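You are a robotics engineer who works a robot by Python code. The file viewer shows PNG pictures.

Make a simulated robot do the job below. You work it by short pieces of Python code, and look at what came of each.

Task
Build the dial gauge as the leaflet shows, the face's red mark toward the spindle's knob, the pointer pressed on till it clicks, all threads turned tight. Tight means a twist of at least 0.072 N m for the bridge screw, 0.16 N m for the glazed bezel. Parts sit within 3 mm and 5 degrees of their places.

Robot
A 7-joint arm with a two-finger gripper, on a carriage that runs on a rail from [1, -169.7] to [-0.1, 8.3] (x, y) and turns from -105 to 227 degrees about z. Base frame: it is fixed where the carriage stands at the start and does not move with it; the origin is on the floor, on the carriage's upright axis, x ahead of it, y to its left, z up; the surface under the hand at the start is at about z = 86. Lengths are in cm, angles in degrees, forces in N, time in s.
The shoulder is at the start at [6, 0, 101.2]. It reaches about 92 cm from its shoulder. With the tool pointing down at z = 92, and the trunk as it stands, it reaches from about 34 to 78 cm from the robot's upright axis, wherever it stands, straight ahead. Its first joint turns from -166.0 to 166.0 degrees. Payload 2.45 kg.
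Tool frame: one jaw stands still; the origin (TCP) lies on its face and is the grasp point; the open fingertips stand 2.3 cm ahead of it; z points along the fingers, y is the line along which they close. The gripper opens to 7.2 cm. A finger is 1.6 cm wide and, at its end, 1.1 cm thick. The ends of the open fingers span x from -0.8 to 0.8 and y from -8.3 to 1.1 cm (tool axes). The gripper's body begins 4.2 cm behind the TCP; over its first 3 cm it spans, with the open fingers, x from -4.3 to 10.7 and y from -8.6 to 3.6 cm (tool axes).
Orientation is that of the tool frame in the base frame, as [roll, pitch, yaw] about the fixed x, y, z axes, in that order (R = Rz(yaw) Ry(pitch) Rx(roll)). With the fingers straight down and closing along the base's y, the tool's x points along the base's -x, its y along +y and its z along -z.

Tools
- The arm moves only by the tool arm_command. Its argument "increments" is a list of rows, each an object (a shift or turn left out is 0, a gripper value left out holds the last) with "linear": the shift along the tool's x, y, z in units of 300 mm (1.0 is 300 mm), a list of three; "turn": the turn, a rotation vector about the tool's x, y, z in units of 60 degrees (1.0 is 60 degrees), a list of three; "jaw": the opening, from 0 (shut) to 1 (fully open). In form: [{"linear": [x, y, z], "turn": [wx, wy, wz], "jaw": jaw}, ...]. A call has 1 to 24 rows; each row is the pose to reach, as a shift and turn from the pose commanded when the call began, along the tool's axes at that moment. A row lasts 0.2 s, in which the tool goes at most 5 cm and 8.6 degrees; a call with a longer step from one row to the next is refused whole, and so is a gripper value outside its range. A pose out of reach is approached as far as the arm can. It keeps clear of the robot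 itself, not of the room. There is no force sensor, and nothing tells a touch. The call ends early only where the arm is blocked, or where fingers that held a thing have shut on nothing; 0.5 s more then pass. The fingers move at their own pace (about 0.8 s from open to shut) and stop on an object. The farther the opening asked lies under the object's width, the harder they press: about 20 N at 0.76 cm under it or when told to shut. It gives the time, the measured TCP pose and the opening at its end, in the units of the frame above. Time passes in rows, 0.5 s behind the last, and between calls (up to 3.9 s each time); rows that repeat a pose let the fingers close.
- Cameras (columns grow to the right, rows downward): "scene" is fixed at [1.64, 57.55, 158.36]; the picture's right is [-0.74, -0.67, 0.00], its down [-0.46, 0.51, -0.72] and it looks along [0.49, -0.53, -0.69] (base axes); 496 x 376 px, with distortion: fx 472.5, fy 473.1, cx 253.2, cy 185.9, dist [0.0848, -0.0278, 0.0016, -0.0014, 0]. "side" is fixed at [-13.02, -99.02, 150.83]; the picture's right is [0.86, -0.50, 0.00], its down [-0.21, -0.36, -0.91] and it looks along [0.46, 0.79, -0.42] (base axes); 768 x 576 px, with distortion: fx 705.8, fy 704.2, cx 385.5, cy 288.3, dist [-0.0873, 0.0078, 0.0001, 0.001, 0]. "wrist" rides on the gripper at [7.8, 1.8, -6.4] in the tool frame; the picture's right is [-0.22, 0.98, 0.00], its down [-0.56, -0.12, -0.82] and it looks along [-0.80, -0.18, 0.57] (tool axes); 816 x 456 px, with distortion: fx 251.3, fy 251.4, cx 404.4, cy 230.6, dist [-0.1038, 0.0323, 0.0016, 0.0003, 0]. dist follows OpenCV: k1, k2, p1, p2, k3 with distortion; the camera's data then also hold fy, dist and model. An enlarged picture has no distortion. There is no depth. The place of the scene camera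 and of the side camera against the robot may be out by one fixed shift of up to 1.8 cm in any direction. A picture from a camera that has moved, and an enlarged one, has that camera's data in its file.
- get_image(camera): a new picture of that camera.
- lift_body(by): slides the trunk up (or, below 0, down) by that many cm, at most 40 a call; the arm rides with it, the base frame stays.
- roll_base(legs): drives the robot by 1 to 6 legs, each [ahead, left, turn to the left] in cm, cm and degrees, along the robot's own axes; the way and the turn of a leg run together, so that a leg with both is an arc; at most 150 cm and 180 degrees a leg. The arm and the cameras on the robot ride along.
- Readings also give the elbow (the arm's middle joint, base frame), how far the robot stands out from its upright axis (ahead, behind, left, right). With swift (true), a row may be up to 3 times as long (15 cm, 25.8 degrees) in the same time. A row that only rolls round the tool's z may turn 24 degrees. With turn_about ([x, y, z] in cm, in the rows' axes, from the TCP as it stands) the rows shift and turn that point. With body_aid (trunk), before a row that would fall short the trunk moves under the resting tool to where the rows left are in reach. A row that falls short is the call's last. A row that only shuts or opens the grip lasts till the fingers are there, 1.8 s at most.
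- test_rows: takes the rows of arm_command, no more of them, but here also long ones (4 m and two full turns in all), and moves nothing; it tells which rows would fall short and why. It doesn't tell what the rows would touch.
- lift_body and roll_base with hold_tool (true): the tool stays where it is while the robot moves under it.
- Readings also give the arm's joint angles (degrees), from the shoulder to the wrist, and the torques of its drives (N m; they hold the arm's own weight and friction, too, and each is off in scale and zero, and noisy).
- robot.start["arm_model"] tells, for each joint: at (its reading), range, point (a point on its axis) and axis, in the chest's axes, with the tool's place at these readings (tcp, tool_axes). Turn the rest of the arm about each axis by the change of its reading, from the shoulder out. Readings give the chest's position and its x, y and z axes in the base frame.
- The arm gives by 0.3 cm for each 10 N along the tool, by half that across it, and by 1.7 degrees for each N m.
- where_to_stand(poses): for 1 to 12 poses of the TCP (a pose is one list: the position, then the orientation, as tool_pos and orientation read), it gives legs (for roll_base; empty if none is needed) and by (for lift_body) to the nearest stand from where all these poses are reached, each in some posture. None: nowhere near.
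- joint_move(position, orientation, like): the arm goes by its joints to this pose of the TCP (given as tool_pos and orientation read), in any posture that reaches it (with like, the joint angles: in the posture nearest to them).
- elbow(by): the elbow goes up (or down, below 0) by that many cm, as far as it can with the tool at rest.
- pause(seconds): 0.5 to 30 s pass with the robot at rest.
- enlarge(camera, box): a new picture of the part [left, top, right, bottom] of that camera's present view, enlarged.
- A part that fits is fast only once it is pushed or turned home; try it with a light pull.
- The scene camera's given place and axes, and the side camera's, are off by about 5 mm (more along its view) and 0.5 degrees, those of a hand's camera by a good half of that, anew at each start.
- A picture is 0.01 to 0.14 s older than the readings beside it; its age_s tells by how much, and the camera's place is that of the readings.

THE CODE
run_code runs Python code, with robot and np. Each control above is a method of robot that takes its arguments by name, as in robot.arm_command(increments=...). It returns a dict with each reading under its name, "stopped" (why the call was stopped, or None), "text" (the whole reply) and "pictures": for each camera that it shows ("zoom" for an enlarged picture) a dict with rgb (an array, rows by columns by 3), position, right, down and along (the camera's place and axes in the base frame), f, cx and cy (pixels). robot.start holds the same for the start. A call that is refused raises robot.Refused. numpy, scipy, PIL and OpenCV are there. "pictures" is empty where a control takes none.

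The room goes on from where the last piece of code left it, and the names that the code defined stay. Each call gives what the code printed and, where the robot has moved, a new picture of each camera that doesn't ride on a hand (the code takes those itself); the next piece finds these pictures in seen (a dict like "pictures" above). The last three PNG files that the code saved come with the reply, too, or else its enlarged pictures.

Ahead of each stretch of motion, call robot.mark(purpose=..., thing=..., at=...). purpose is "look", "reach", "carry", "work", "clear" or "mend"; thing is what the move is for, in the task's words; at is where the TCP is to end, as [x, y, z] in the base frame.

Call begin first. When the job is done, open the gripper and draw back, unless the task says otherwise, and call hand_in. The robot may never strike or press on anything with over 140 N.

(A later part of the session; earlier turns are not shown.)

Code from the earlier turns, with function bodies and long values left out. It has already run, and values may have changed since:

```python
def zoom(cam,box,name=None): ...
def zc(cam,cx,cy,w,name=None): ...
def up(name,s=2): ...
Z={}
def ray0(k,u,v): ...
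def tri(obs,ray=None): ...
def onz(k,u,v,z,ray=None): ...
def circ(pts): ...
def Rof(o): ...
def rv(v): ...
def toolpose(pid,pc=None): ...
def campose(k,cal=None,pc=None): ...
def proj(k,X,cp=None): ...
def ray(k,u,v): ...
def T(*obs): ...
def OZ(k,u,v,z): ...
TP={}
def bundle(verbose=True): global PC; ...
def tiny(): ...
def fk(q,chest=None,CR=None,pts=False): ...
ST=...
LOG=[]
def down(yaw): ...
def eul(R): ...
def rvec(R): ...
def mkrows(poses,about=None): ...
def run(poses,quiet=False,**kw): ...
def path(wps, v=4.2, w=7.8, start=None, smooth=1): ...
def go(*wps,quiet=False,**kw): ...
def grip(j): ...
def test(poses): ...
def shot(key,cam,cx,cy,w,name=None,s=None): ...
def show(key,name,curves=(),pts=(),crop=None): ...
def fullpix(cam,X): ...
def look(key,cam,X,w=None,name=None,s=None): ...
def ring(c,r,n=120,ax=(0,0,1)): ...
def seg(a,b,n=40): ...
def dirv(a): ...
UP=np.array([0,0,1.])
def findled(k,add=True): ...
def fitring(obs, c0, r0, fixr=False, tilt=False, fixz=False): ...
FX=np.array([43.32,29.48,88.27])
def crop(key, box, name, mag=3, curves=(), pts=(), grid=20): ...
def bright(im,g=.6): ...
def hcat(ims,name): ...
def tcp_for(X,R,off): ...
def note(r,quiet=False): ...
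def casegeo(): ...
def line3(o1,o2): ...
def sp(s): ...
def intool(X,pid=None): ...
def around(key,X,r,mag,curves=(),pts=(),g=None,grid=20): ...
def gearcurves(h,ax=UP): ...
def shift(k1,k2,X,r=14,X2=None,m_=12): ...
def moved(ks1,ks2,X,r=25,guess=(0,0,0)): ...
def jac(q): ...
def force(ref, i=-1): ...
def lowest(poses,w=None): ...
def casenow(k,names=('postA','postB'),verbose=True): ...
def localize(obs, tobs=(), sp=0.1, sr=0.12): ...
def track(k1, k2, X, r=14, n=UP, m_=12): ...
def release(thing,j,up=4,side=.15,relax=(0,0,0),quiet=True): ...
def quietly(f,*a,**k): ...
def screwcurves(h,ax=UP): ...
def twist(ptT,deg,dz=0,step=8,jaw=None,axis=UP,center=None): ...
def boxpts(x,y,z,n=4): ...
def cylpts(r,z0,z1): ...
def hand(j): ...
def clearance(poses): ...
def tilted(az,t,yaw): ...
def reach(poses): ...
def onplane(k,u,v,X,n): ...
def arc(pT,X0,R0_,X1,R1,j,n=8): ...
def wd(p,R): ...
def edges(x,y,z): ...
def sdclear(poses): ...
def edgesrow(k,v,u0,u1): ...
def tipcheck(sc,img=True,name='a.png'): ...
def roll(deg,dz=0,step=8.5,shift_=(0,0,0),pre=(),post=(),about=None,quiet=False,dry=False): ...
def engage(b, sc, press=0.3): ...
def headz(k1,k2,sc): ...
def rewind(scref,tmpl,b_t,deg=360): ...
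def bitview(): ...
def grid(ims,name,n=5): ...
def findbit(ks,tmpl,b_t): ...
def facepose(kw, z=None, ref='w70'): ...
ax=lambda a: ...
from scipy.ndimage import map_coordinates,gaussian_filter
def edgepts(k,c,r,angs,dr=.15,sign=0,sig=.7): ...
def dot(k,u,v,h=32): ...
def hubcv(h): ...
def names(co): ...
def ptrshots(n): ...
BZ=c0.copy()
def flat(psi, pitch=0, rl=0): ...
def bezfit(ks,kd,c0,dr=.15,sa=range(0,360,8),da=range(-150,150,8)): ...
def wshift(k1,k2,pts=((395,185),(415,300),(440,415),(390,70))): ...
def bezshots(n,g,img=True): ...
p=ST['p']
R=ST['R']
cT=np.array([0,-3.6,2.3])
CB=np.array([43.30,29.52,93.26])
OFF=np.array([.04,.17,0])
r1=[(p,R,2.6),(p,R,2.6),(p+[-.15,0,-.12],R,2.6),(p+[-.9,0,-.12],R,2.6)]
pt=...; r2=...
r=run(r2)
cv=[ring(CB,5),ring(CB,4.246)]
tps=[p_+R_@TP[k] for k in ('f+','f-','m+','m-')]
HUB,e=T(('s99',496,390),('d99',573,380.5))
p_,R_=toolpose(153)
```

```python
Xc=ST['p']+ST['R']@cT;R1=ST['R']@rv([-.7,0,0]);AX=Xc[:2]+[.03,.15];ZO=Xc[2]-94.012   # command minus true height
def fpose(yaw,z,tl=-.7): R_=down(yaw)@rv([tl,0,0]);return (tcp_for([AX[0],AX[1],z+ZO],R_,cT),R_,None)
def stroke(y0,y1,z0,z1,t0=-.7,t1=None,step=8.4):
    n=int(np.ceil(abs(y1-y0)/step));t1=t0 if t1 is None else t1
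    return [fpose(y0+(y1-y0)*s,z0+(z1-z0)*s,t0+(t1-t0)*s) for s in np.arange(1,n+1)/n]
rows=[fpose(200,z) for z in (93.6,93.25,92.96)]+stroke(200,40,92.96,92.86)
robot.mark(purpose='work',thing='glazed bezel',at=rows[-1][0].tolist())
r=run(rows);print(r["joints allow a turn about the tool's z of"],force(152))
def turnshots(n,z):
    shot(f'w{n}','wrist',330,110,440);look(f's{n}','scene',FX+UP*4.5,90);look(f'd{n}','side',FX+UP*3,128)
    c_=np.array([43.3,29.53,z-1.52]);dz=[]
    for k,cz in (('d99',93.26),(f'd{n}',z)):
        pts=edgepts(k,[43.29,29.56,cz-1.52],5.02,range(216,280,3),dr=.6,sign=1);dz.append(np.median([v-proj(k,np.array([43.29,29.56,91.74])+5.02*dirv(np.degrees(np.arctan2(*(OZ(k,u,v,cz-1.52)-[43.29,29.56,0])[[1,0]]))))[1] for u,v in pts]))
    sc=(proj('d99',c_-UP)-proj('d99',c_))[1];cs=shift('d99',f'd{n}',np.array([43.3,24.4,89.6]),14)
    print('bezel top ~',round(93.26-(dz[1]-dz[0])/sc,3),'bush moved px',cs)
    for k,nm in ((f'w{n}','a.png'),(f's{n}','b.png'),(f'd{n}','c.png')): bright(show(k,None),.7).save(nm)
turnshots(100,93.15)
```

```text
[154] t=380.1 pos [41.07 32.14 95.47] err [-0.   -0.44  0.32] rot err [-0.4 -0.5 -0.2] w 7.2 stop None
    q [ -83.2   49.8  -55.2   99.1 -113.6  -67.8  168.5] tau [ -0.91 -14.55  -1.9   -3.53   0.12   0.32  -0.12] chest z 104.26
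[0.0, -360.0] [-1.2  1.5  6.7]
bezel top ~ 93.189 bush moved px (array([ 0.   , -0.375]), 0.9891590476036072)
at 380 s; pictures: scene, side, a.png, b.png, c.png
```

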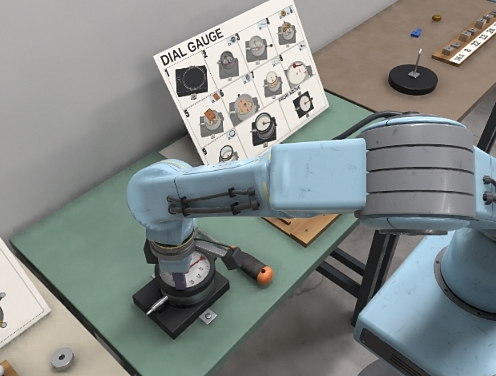

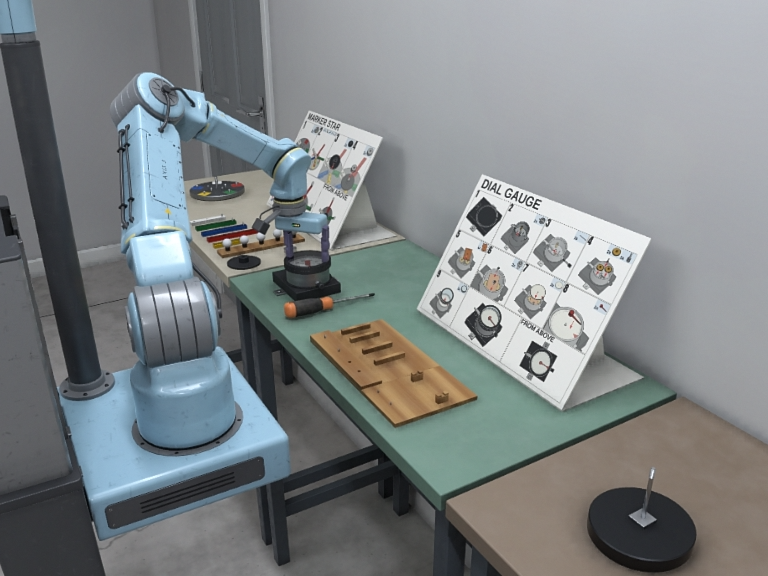

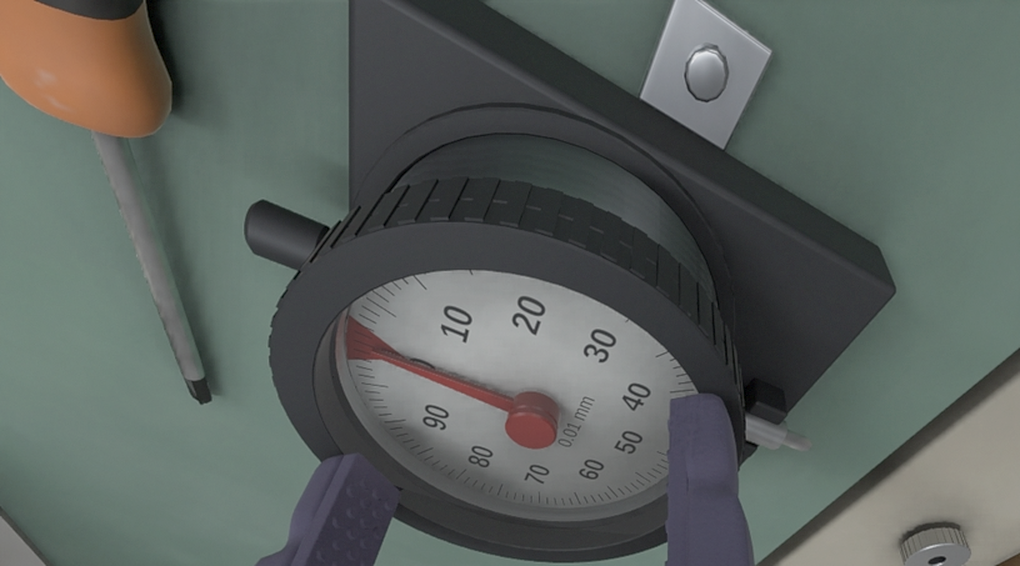

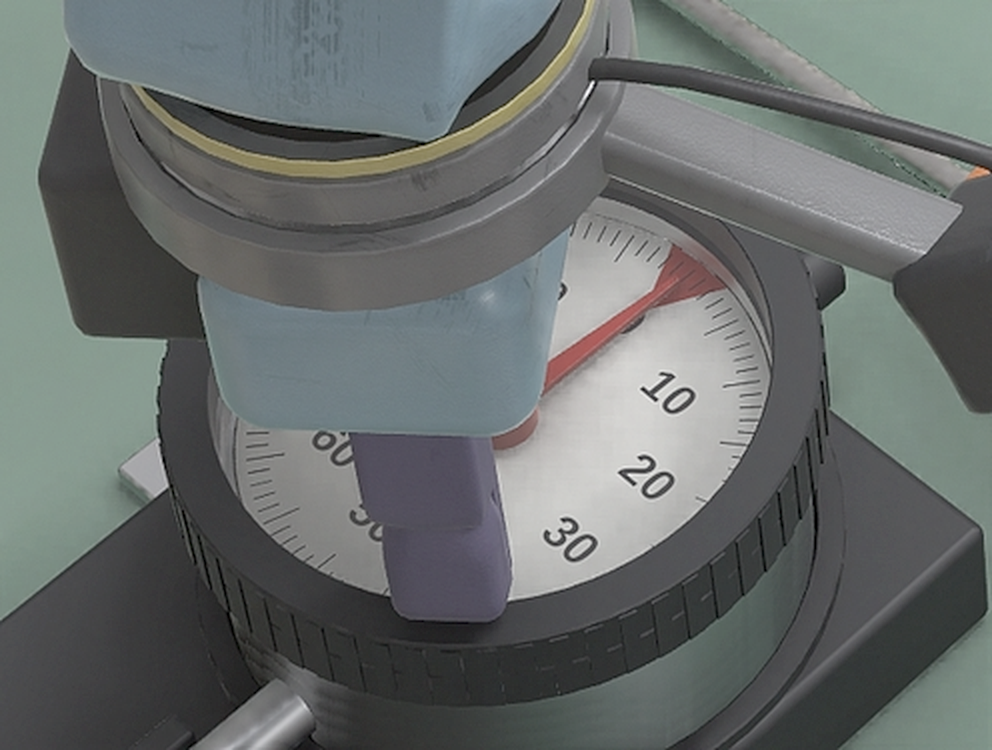

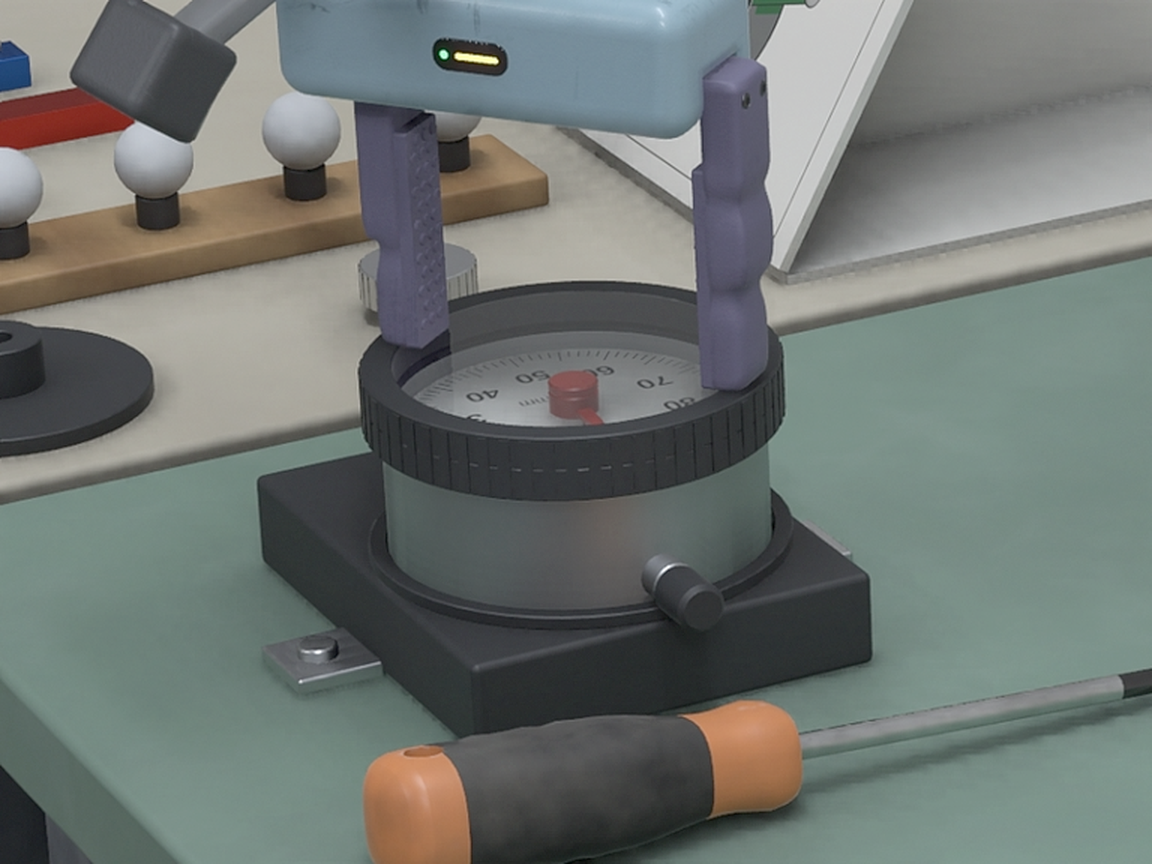

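```python
def testroll(dg):
    n=int(np.ceil(abs(dg)/23.9));up=(ST['R'].T@UP*.9/30).tolist()
    t=robot.test_rows(increments=[{'linear':up}]+[{'linear':up,'turn':[0,0,dg/60*(i+1)/n]} for i in range(n)])['text'];print(dg,t);return t.startswith('every')
for dg in (-360,-348,-334,-320):
    if testroll(dg): break
roll(dg,0,step=24,about=np.zeros(3),pre=(.45,.9))
print(ST['r']["joints allow a turn about the tool's z of"])
Y=40-dg
look('d101','side',FX+UP*3,128);print(shift('d100','d101',np.array([43.3,29.56,92.4])+5*dirv(250),20));tiny()
```

```text
-360 every row is in reach
[155] t=384.1 pos [40.96 32.34 96.14] err [-0.11 -0.24  0.09] rot err [0.2 0.1 0. ] w 7.2 stop None
    q [ -48.4   36.5   -0.1   98.9 -165.   -51.6 -159.2] tau [ -1.3  -19.57   1.27  -6.13  -0.21   0.26  -0.1 ] chest z 104.25
[360.0, -10.0]
(array([0., 0.]), 0.9419118165969849)
at 384 s; pictures: scene, side, t.png
```

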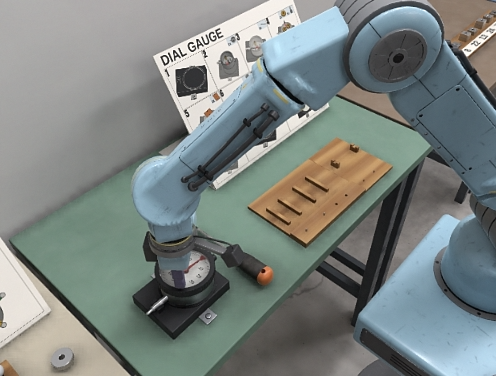

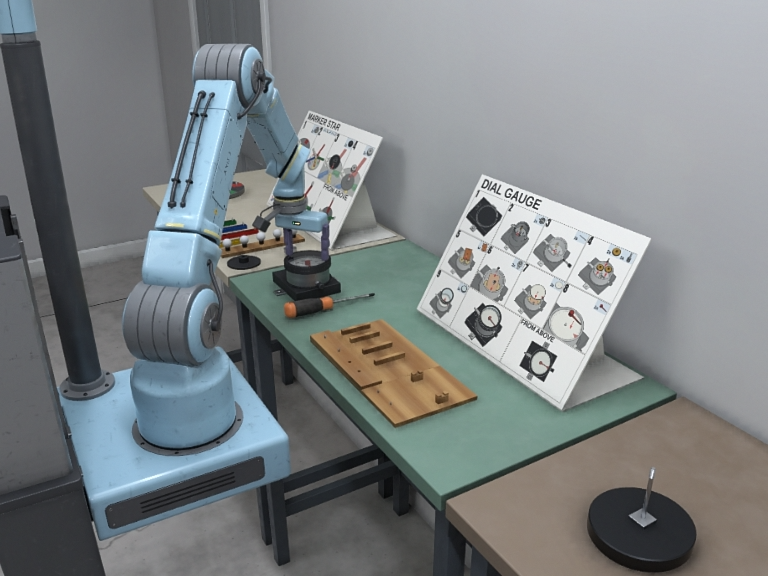

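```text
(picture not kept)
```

```python
ra=[fpose(400,z) for z in (93.25,92.88)]+stroke(400,225,92.88,92.80)
rb=stroke(225,50,92.80,92.71)
robot.mark(purpose='work',thing='glazed bezel',at=rb[-1][0].tolist())
if reach(ra):
    run(ra);print(force(154))
    if abs(LOG[-1]['tau'][6]+.145)<.2 and reach(rb): run(rb);print(force(154))
turnshots(102,93.02)
```

```text
23 every row is in reach
[156] t=389.1 pos [45.67 27.13 95.49] err [-0.23 -0.18  0.4 ] rot err [ 0.7  0.4 -0.2] w 7.2 stop None
    q [ -72.5   46.5  -48.9   99.6 -120.3  -63.4  -21.7] tau [ -0.41 -13.3   -2.44  -2.48  -0.32   0.34  -0.16] chest z 104.21
[-3.1  4.3  9.1]
21 every row is in reach
[157] t=393.7 pos [40.71 31.7  95.48] err [ 0.08 -0.44  0.48] rot err [-0.2 -0.7 -0.1] w 7.18 stop None
    q [ -88.2   55.5  -65.7  100.5 -102.1  -75.4  154.2] tau [ -0.76 -14.31  -2.52  -2.84   0.12   0.07  -0.14] chest z 104.19
[-2.2  2.8  4.3]
bezel top ~ 93.038 bush moved px (array([-0.75,  0.  ]), 0.9884684085845947)
at 394 s; pictures: scene, side, a.png, b.png, c.png
```

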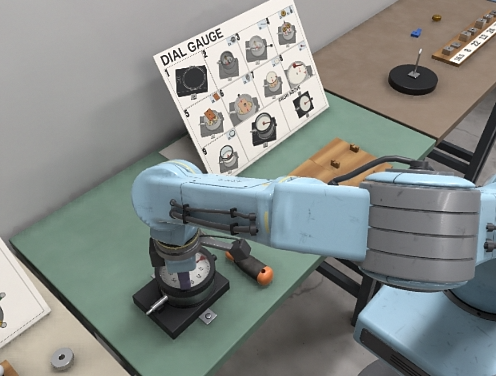

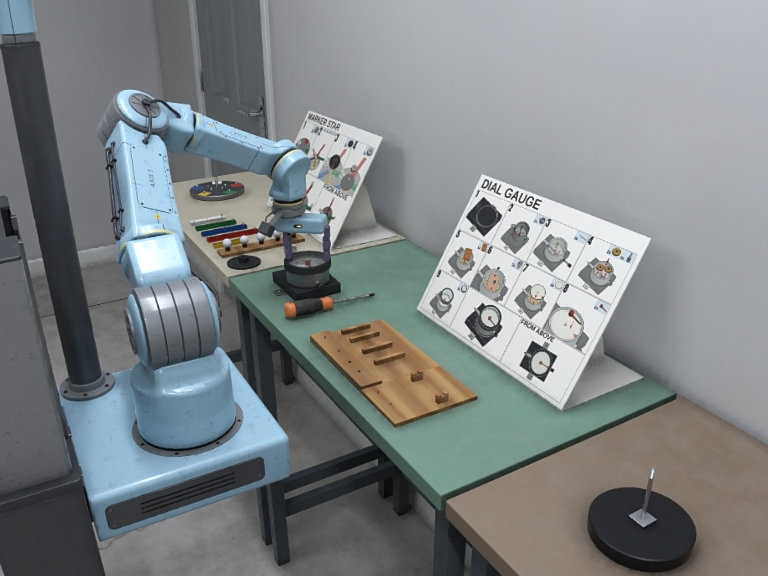

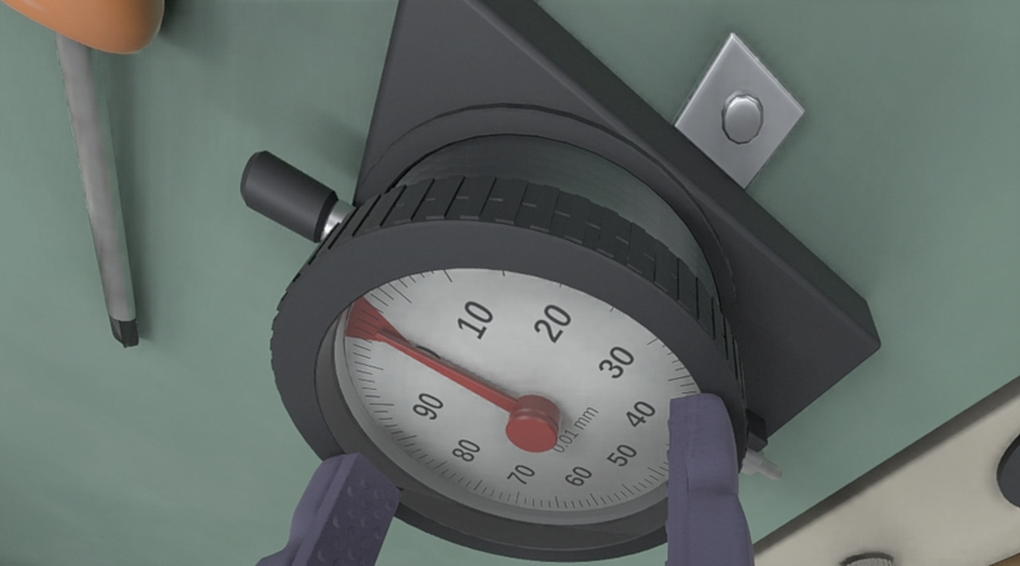

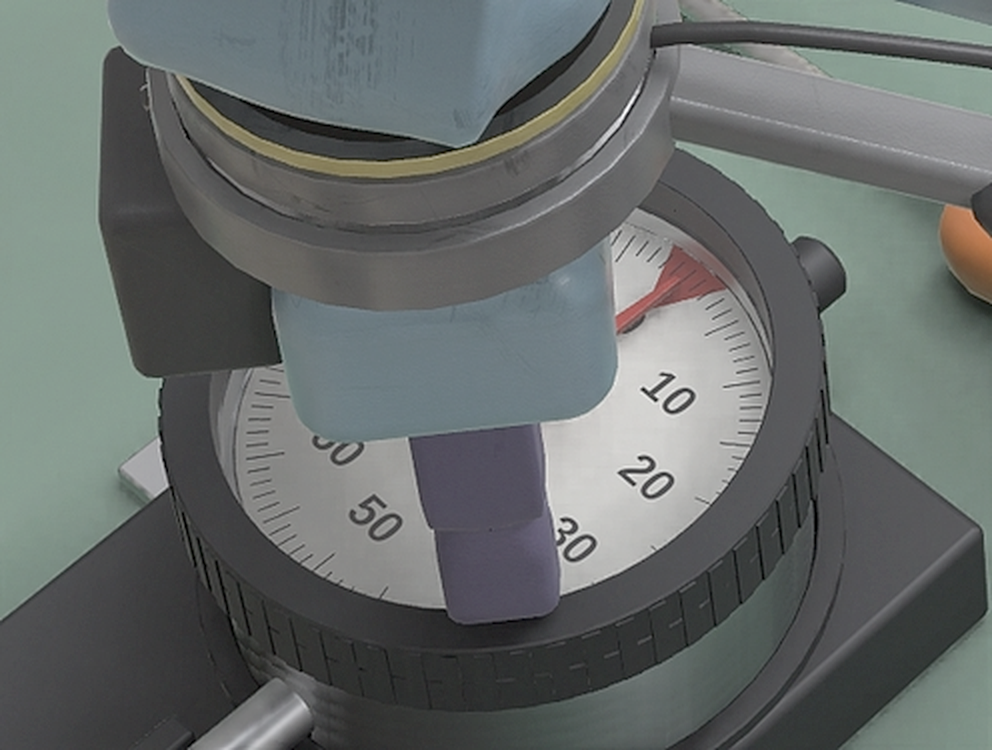

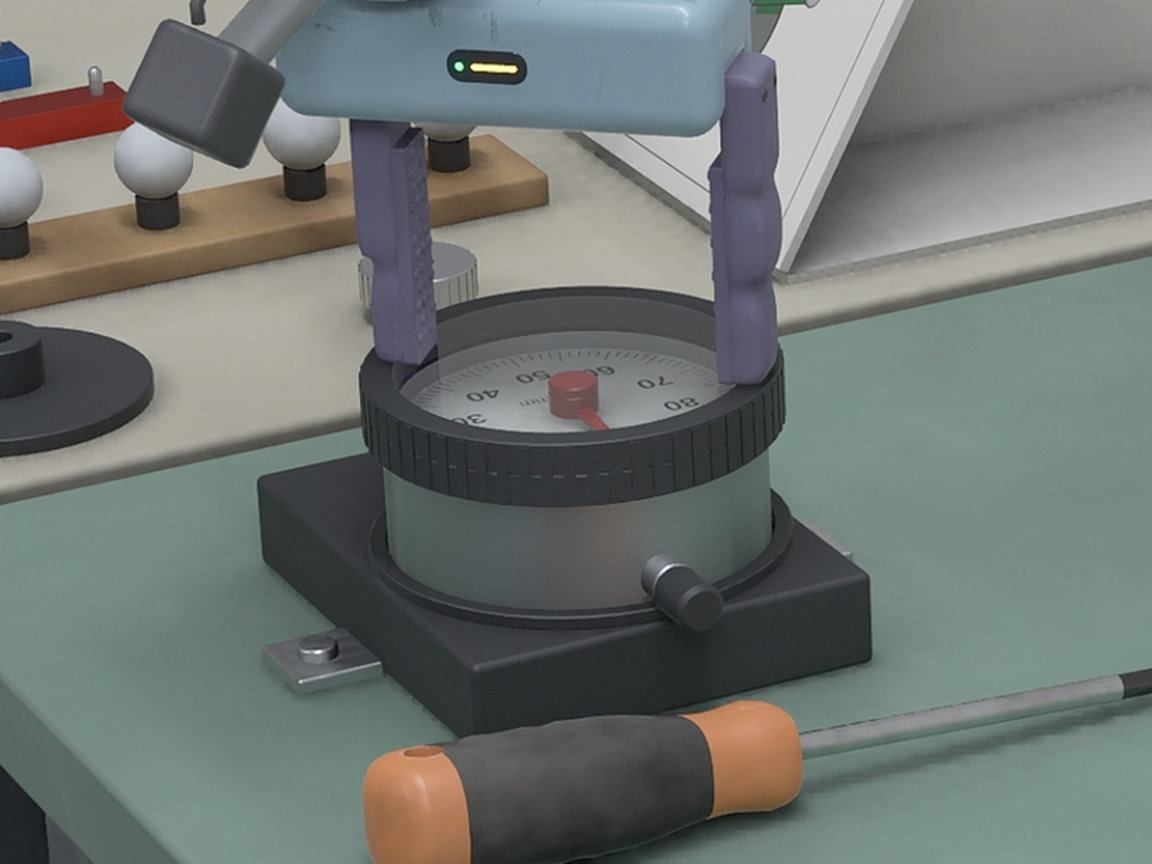

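```python
for dg in (-360,-348,-334,-320):
    if testroll(dg): break
robot.mark(purpose='work',thing='glazed bezel',at=fpose(50,92.56)[0].tolist())
roll(dg,0,step=24,about=np.zeros(3),pre=(.45,.9));print(ST['r']["joints allow a turn about the tool's z of"]);ref=len(LOG)-1
Y=50-dg;zz=92.72
ra=[fpose(Y,z) for z in (93.1,zz)]+stroke(Y,Y-175,zz,zz-.07)
if reach(ra):
    run(ra);Y-=175;zz-=.07
    for dg in (92,):
        if LOG[-1]['tau'][6]>.03: break
        rb=stroke(Y,Y-dg,zz,zz-.04)
        if not reach(rb): break
        run(rb);Y-=dg;zz-=.04
print(Y,zz);turnshots(103,92.93)
```

```text
-360 every row is in reach
[158] t=397.7 pos [40.44 31.99 95.88] err [-0.19 -0.15 -0.02] rot err [-0.3  0.1  0.2] w 7.21 stop None
    q [ -51.2   36.1   -3.7  100.  -162.5  -51.7 -171.4] tau [ -1.23 -19.58   0.78  -5.98  -0.07   0.23  -0.12] chest z 104.21
[360.0, 0.0]
23 every row is in reach
[159] t=402.8 pos [46.28 27.51 95.38] err [-0.02 -0.28  0.44] rot err [0.4 0.6 0.1] w 7.18 stop None
    q [ -71.2   46.7  -47.1   98.2 -121.7  -63.3  -30.6] tau [ -1.21 -14.29  -1.85  -2.93   0.02   0.52  -0.05] chest z 104.22
11 every row is in reach
[160] t=405.4 pos [41.27 26.61 95.27] err [ 0.05 -0.38  0.37] rot err [ 0.5 -0.5  0. ] w 7.18 stop None
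    q [ -83.9   49.1  -60.8  107.6 -109.8  -66.4   54.3] tau [ -2.33 -13.43  -1.57  -2.63   0.07  -0.1   -0.05] chest z 104.21
143 92.61
bezel top ~ 92.93 bush moved px (array([-5.25,  1.5 ]), 0.989702045917511)
at 405 s; pictures: scene, side, a.png, b.png, c.png
```

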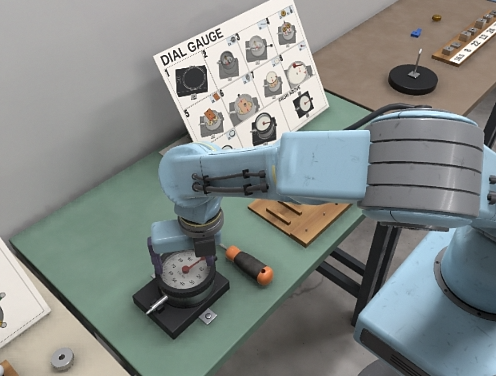

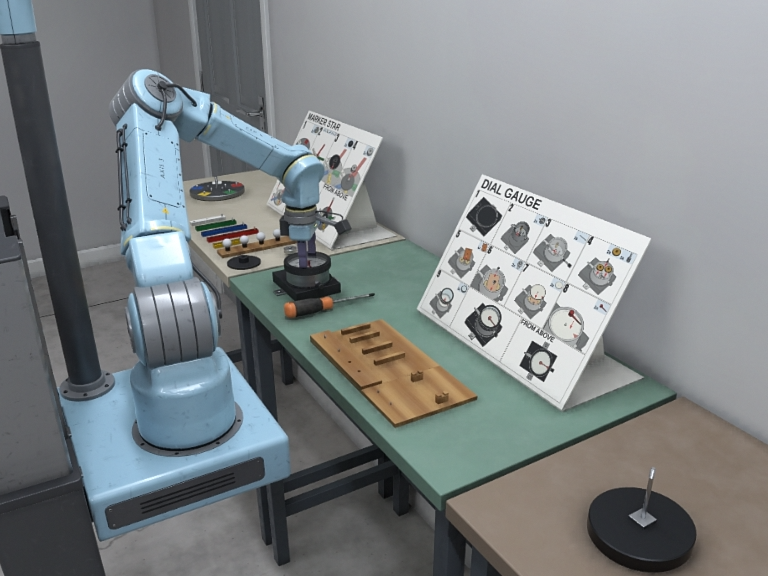

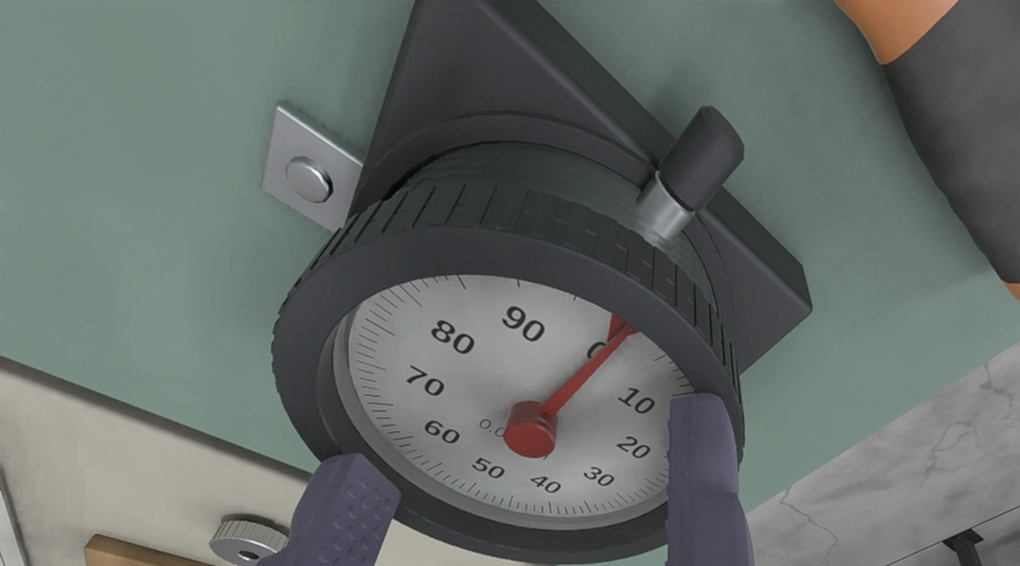

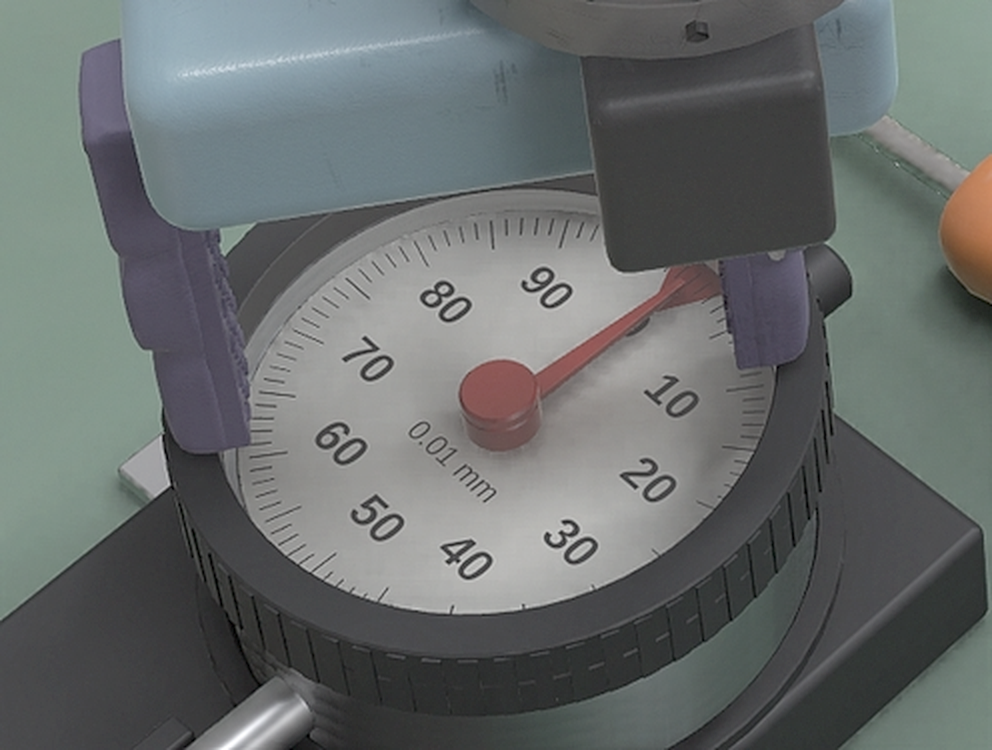

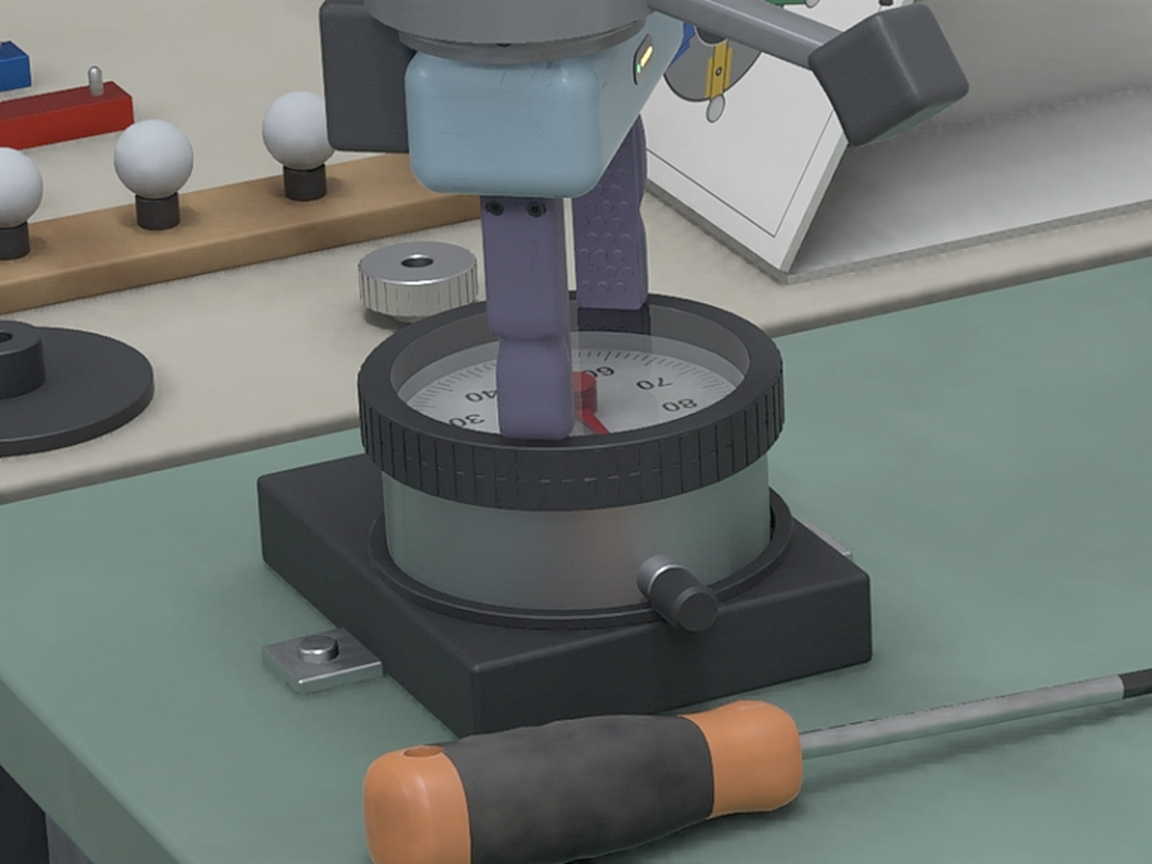

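```python
def knurl(k,c,z,angs,N=None):
    zi=Z[k];g=zi['rgb'].astype(float).mean(2);a=np.arange(*angs,.1);pr=[]
    for dz in np.linspace(-.09,.09,7):
        X=np.array([c[0],c[1],z+dz])+5.02*np.c_[np.cos(np.radians(a)),np.sin(np.radians(a)),0*a];q=(proj(k,X)+.5)/zi['s']-.5
        pr.append(map_coordinates(g,[q[:,1],q[:,0]],order=3))
    pr=np.max(pr,0);pr=(pr-gaussian_filter(pr,60))*np.hanning(len(pr))
    if N is None: return [(n,round(abs((pr*np.exp(-1j*n*np.radians(a))).sum()))) for n in range(54,65)]
    a0=np.mean(angs);f=(pr*np.exp(1j*N*np.radians(a-a0))).sum();return round((np.degrees(np.angle(f))/N),2),round(abs(f))
print(knurl('db',BZ,86.83,(180,280)))
rb=stroke(Y,Y-33,zz,zz-.05);run(rb);Y-=33;zz-=.05
turnshots(104,92.92)
for k in ('d103','d104'): print(k,knurl(k,(43.27,29.53),92.15,(216,276),59))
```

```text
[(54, 791), (55, 1142), (56, 1593), (57, 2105), (58, 2612), (59, 3035), (60, 3297), (61, 3344), (62, 3160), (63, 2773), (64, 2248)]
[161] t=406.7 pos [40.03 28.33 95.18] err [ 0.02 -0.29  0.33] rot err [ 0.1 -0.7  0.2] w 7.2 stop None
    q [ -87.5   51.6  -63.8  106.9 -106.2  -69.5   88.7] tau [ -2.73 -13.2   -0.94  -3.     0.64   0.38   0.04] chest z 104.33
bezel top ~ 92.931 bush moved px (array([-5.625,  1.5  ]), 0.9834861755371094)
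d103 (np.float64(-2.31), 1376)
d104 (np.float64(-2.14), 812)
at 407 s; pictures: scene, side, a.png, b.png, c.png
```

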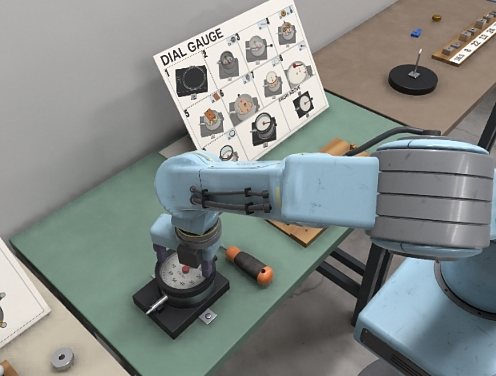

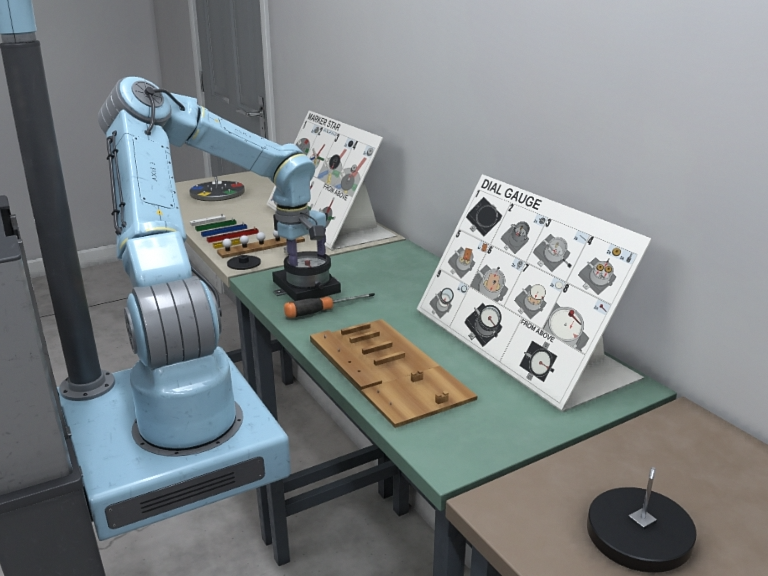

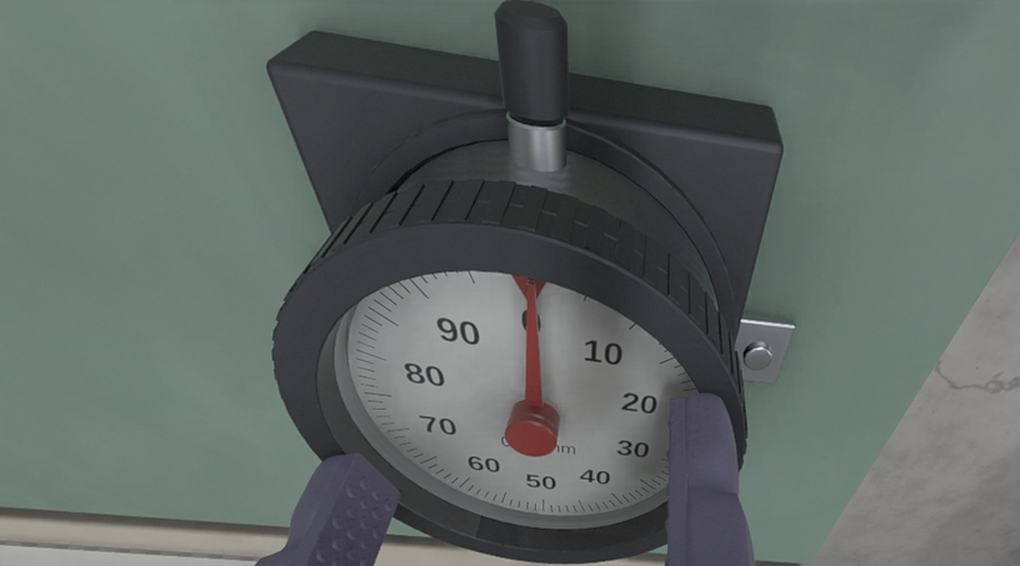

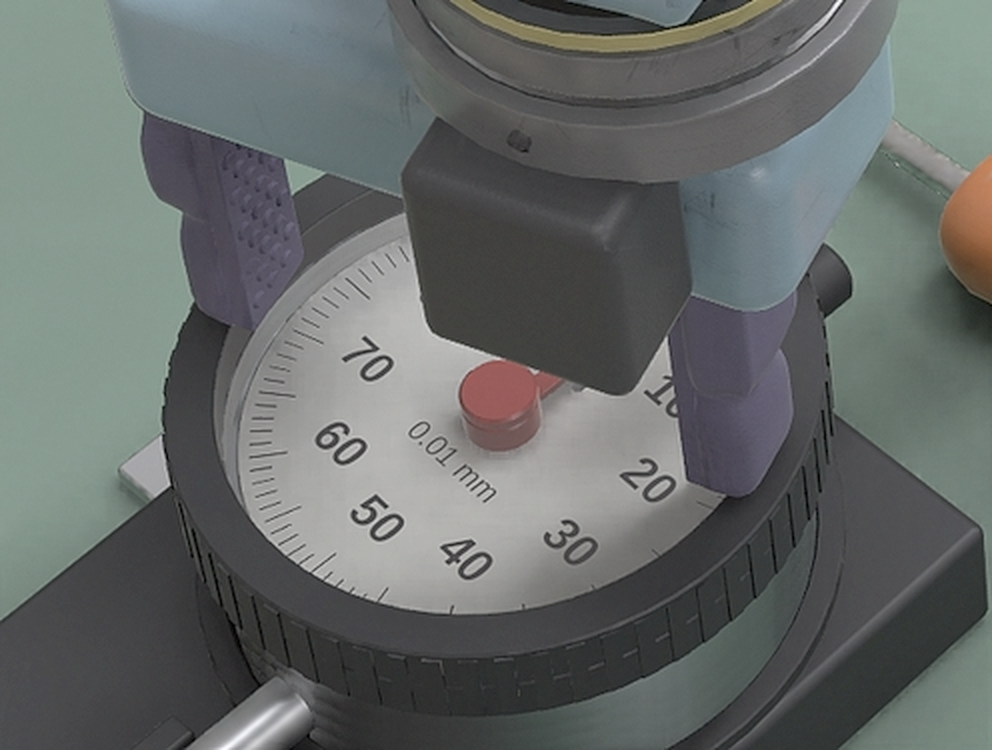

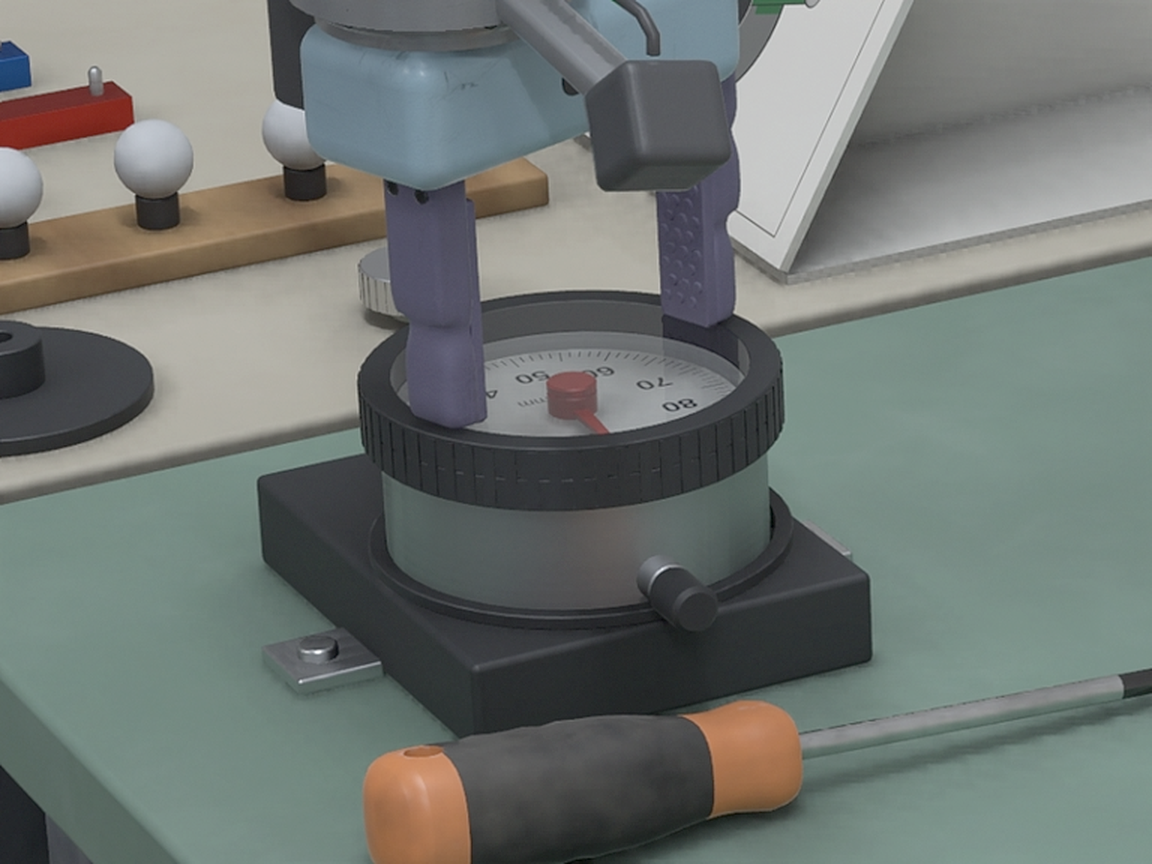

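```python
def torque(i=-1):
    L=LOG[i];t7=L['tau'][6]+.145;t1=-(L['tau'][0]+.95);ax=ST['chest'][:2]+[6,0];rT=(L['pm'][:2]-ax)/100;u=L['pm'][:2]-[43.28,29.5];u/=np.linalg.norm(u);t=np.array([u[1],-u[0]])
    lev=rT[0]*t[1]-rT[1]*t[0];Ft=(t1+t7)/lev;print('wrist %.2f  tangential force %.1f N (lever %.2f)  about the bezel %.2f N m'%(t7,Ft,lev,t7+Ft*.036))
torque(-2);torque(-1)
rb=[fpose(Y,zz-.15,-1.),fpose(Y,zz-.3,-1.3),fpose(Y-4,zz-.3,-1.3)];run(rb);Y-=4;zz-=.3;torque()
look('d105','side',FX+UP*3,128);look('s105','scene',FX+UP*4.5,90)
rb=stroke(Y,Y-15,zz,zz,-1.3,step=5);run(rb);Y-=15;torque()
turnshots(106,92.92)
for k in ('103','104','105','106'): print(k,knurl('d'+k,(43.27,29.53),92.15,(216,276),61),knurl('s'+k,(43.27,29.53),92.15,(100,180),61),shift('s104','s'+k,np.array([43.27,29.53,92.15])+5.02*dirv(112),16,m_=8))
```

```text
wrist 0.09  tangential force 3.1 N (lever 0.48)  about the bezel 0.21 N m
wrist 0.18  tangential force 4.5 N (lever 0.44)  about the bezel 0.35 N m
[162] t=407.6 pos [40.01 28.54 95.32] err [ 0.05 -0.32  0.73] rot err [ 0.4 -1.2  0.7] w 7.18 stop None
    q [ -87.5   51.7  -63.8  106.6 -105.9  -69.8   92.4] tau [ -1.37 -11.31  -0.31  -0.83   0.37   0.12   0.18] chest z 104.33
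wrist 0.32  tangential force 1.7 N (lever 0.43)  about the bezel 0.39 N m
[163] t=408.8 pos [39.75 29.37 95.35] err [-0.07 -0.41  0.76] rot err [ 0.2 -1.3  0.8] w 7.2 stop None
    q [ -88.1   52.7  -64.3  105.3 -104.9  -71.2  108.8] tau [ -0.49 -11.38   0.36  -0.82   0.34  -0.2    0.33] chest z 104.33
wrist 0.47  tangential force 0.0 N (lever 0.35)  about the bezel 0.48 N m
bezel top ~ 92.931 bush moved px (array([-4.875,  1.125]), 0.9859594702720642)
103 (np.float64(-2.19), 1416) (np.float64(2.16), 1179) (array([0., 0.]), 0.9365807175636292)
104 (np.float64(-2.17), 817) (np.float64(2.13), 1087) (array([0., 0.]), 1.0)
105 (np.float64(-2.04), 827) (np.float64(2.19), 1152) (array([0., 0.]), 0.9665482044219971)
106 (np.float64(-2.21), 1808) (np.float64(2.12), 954) (array([0., 0.]), 0.9505061507225037)
at 409 s; pictures: scene, side, a.png, b.png, c.png
```

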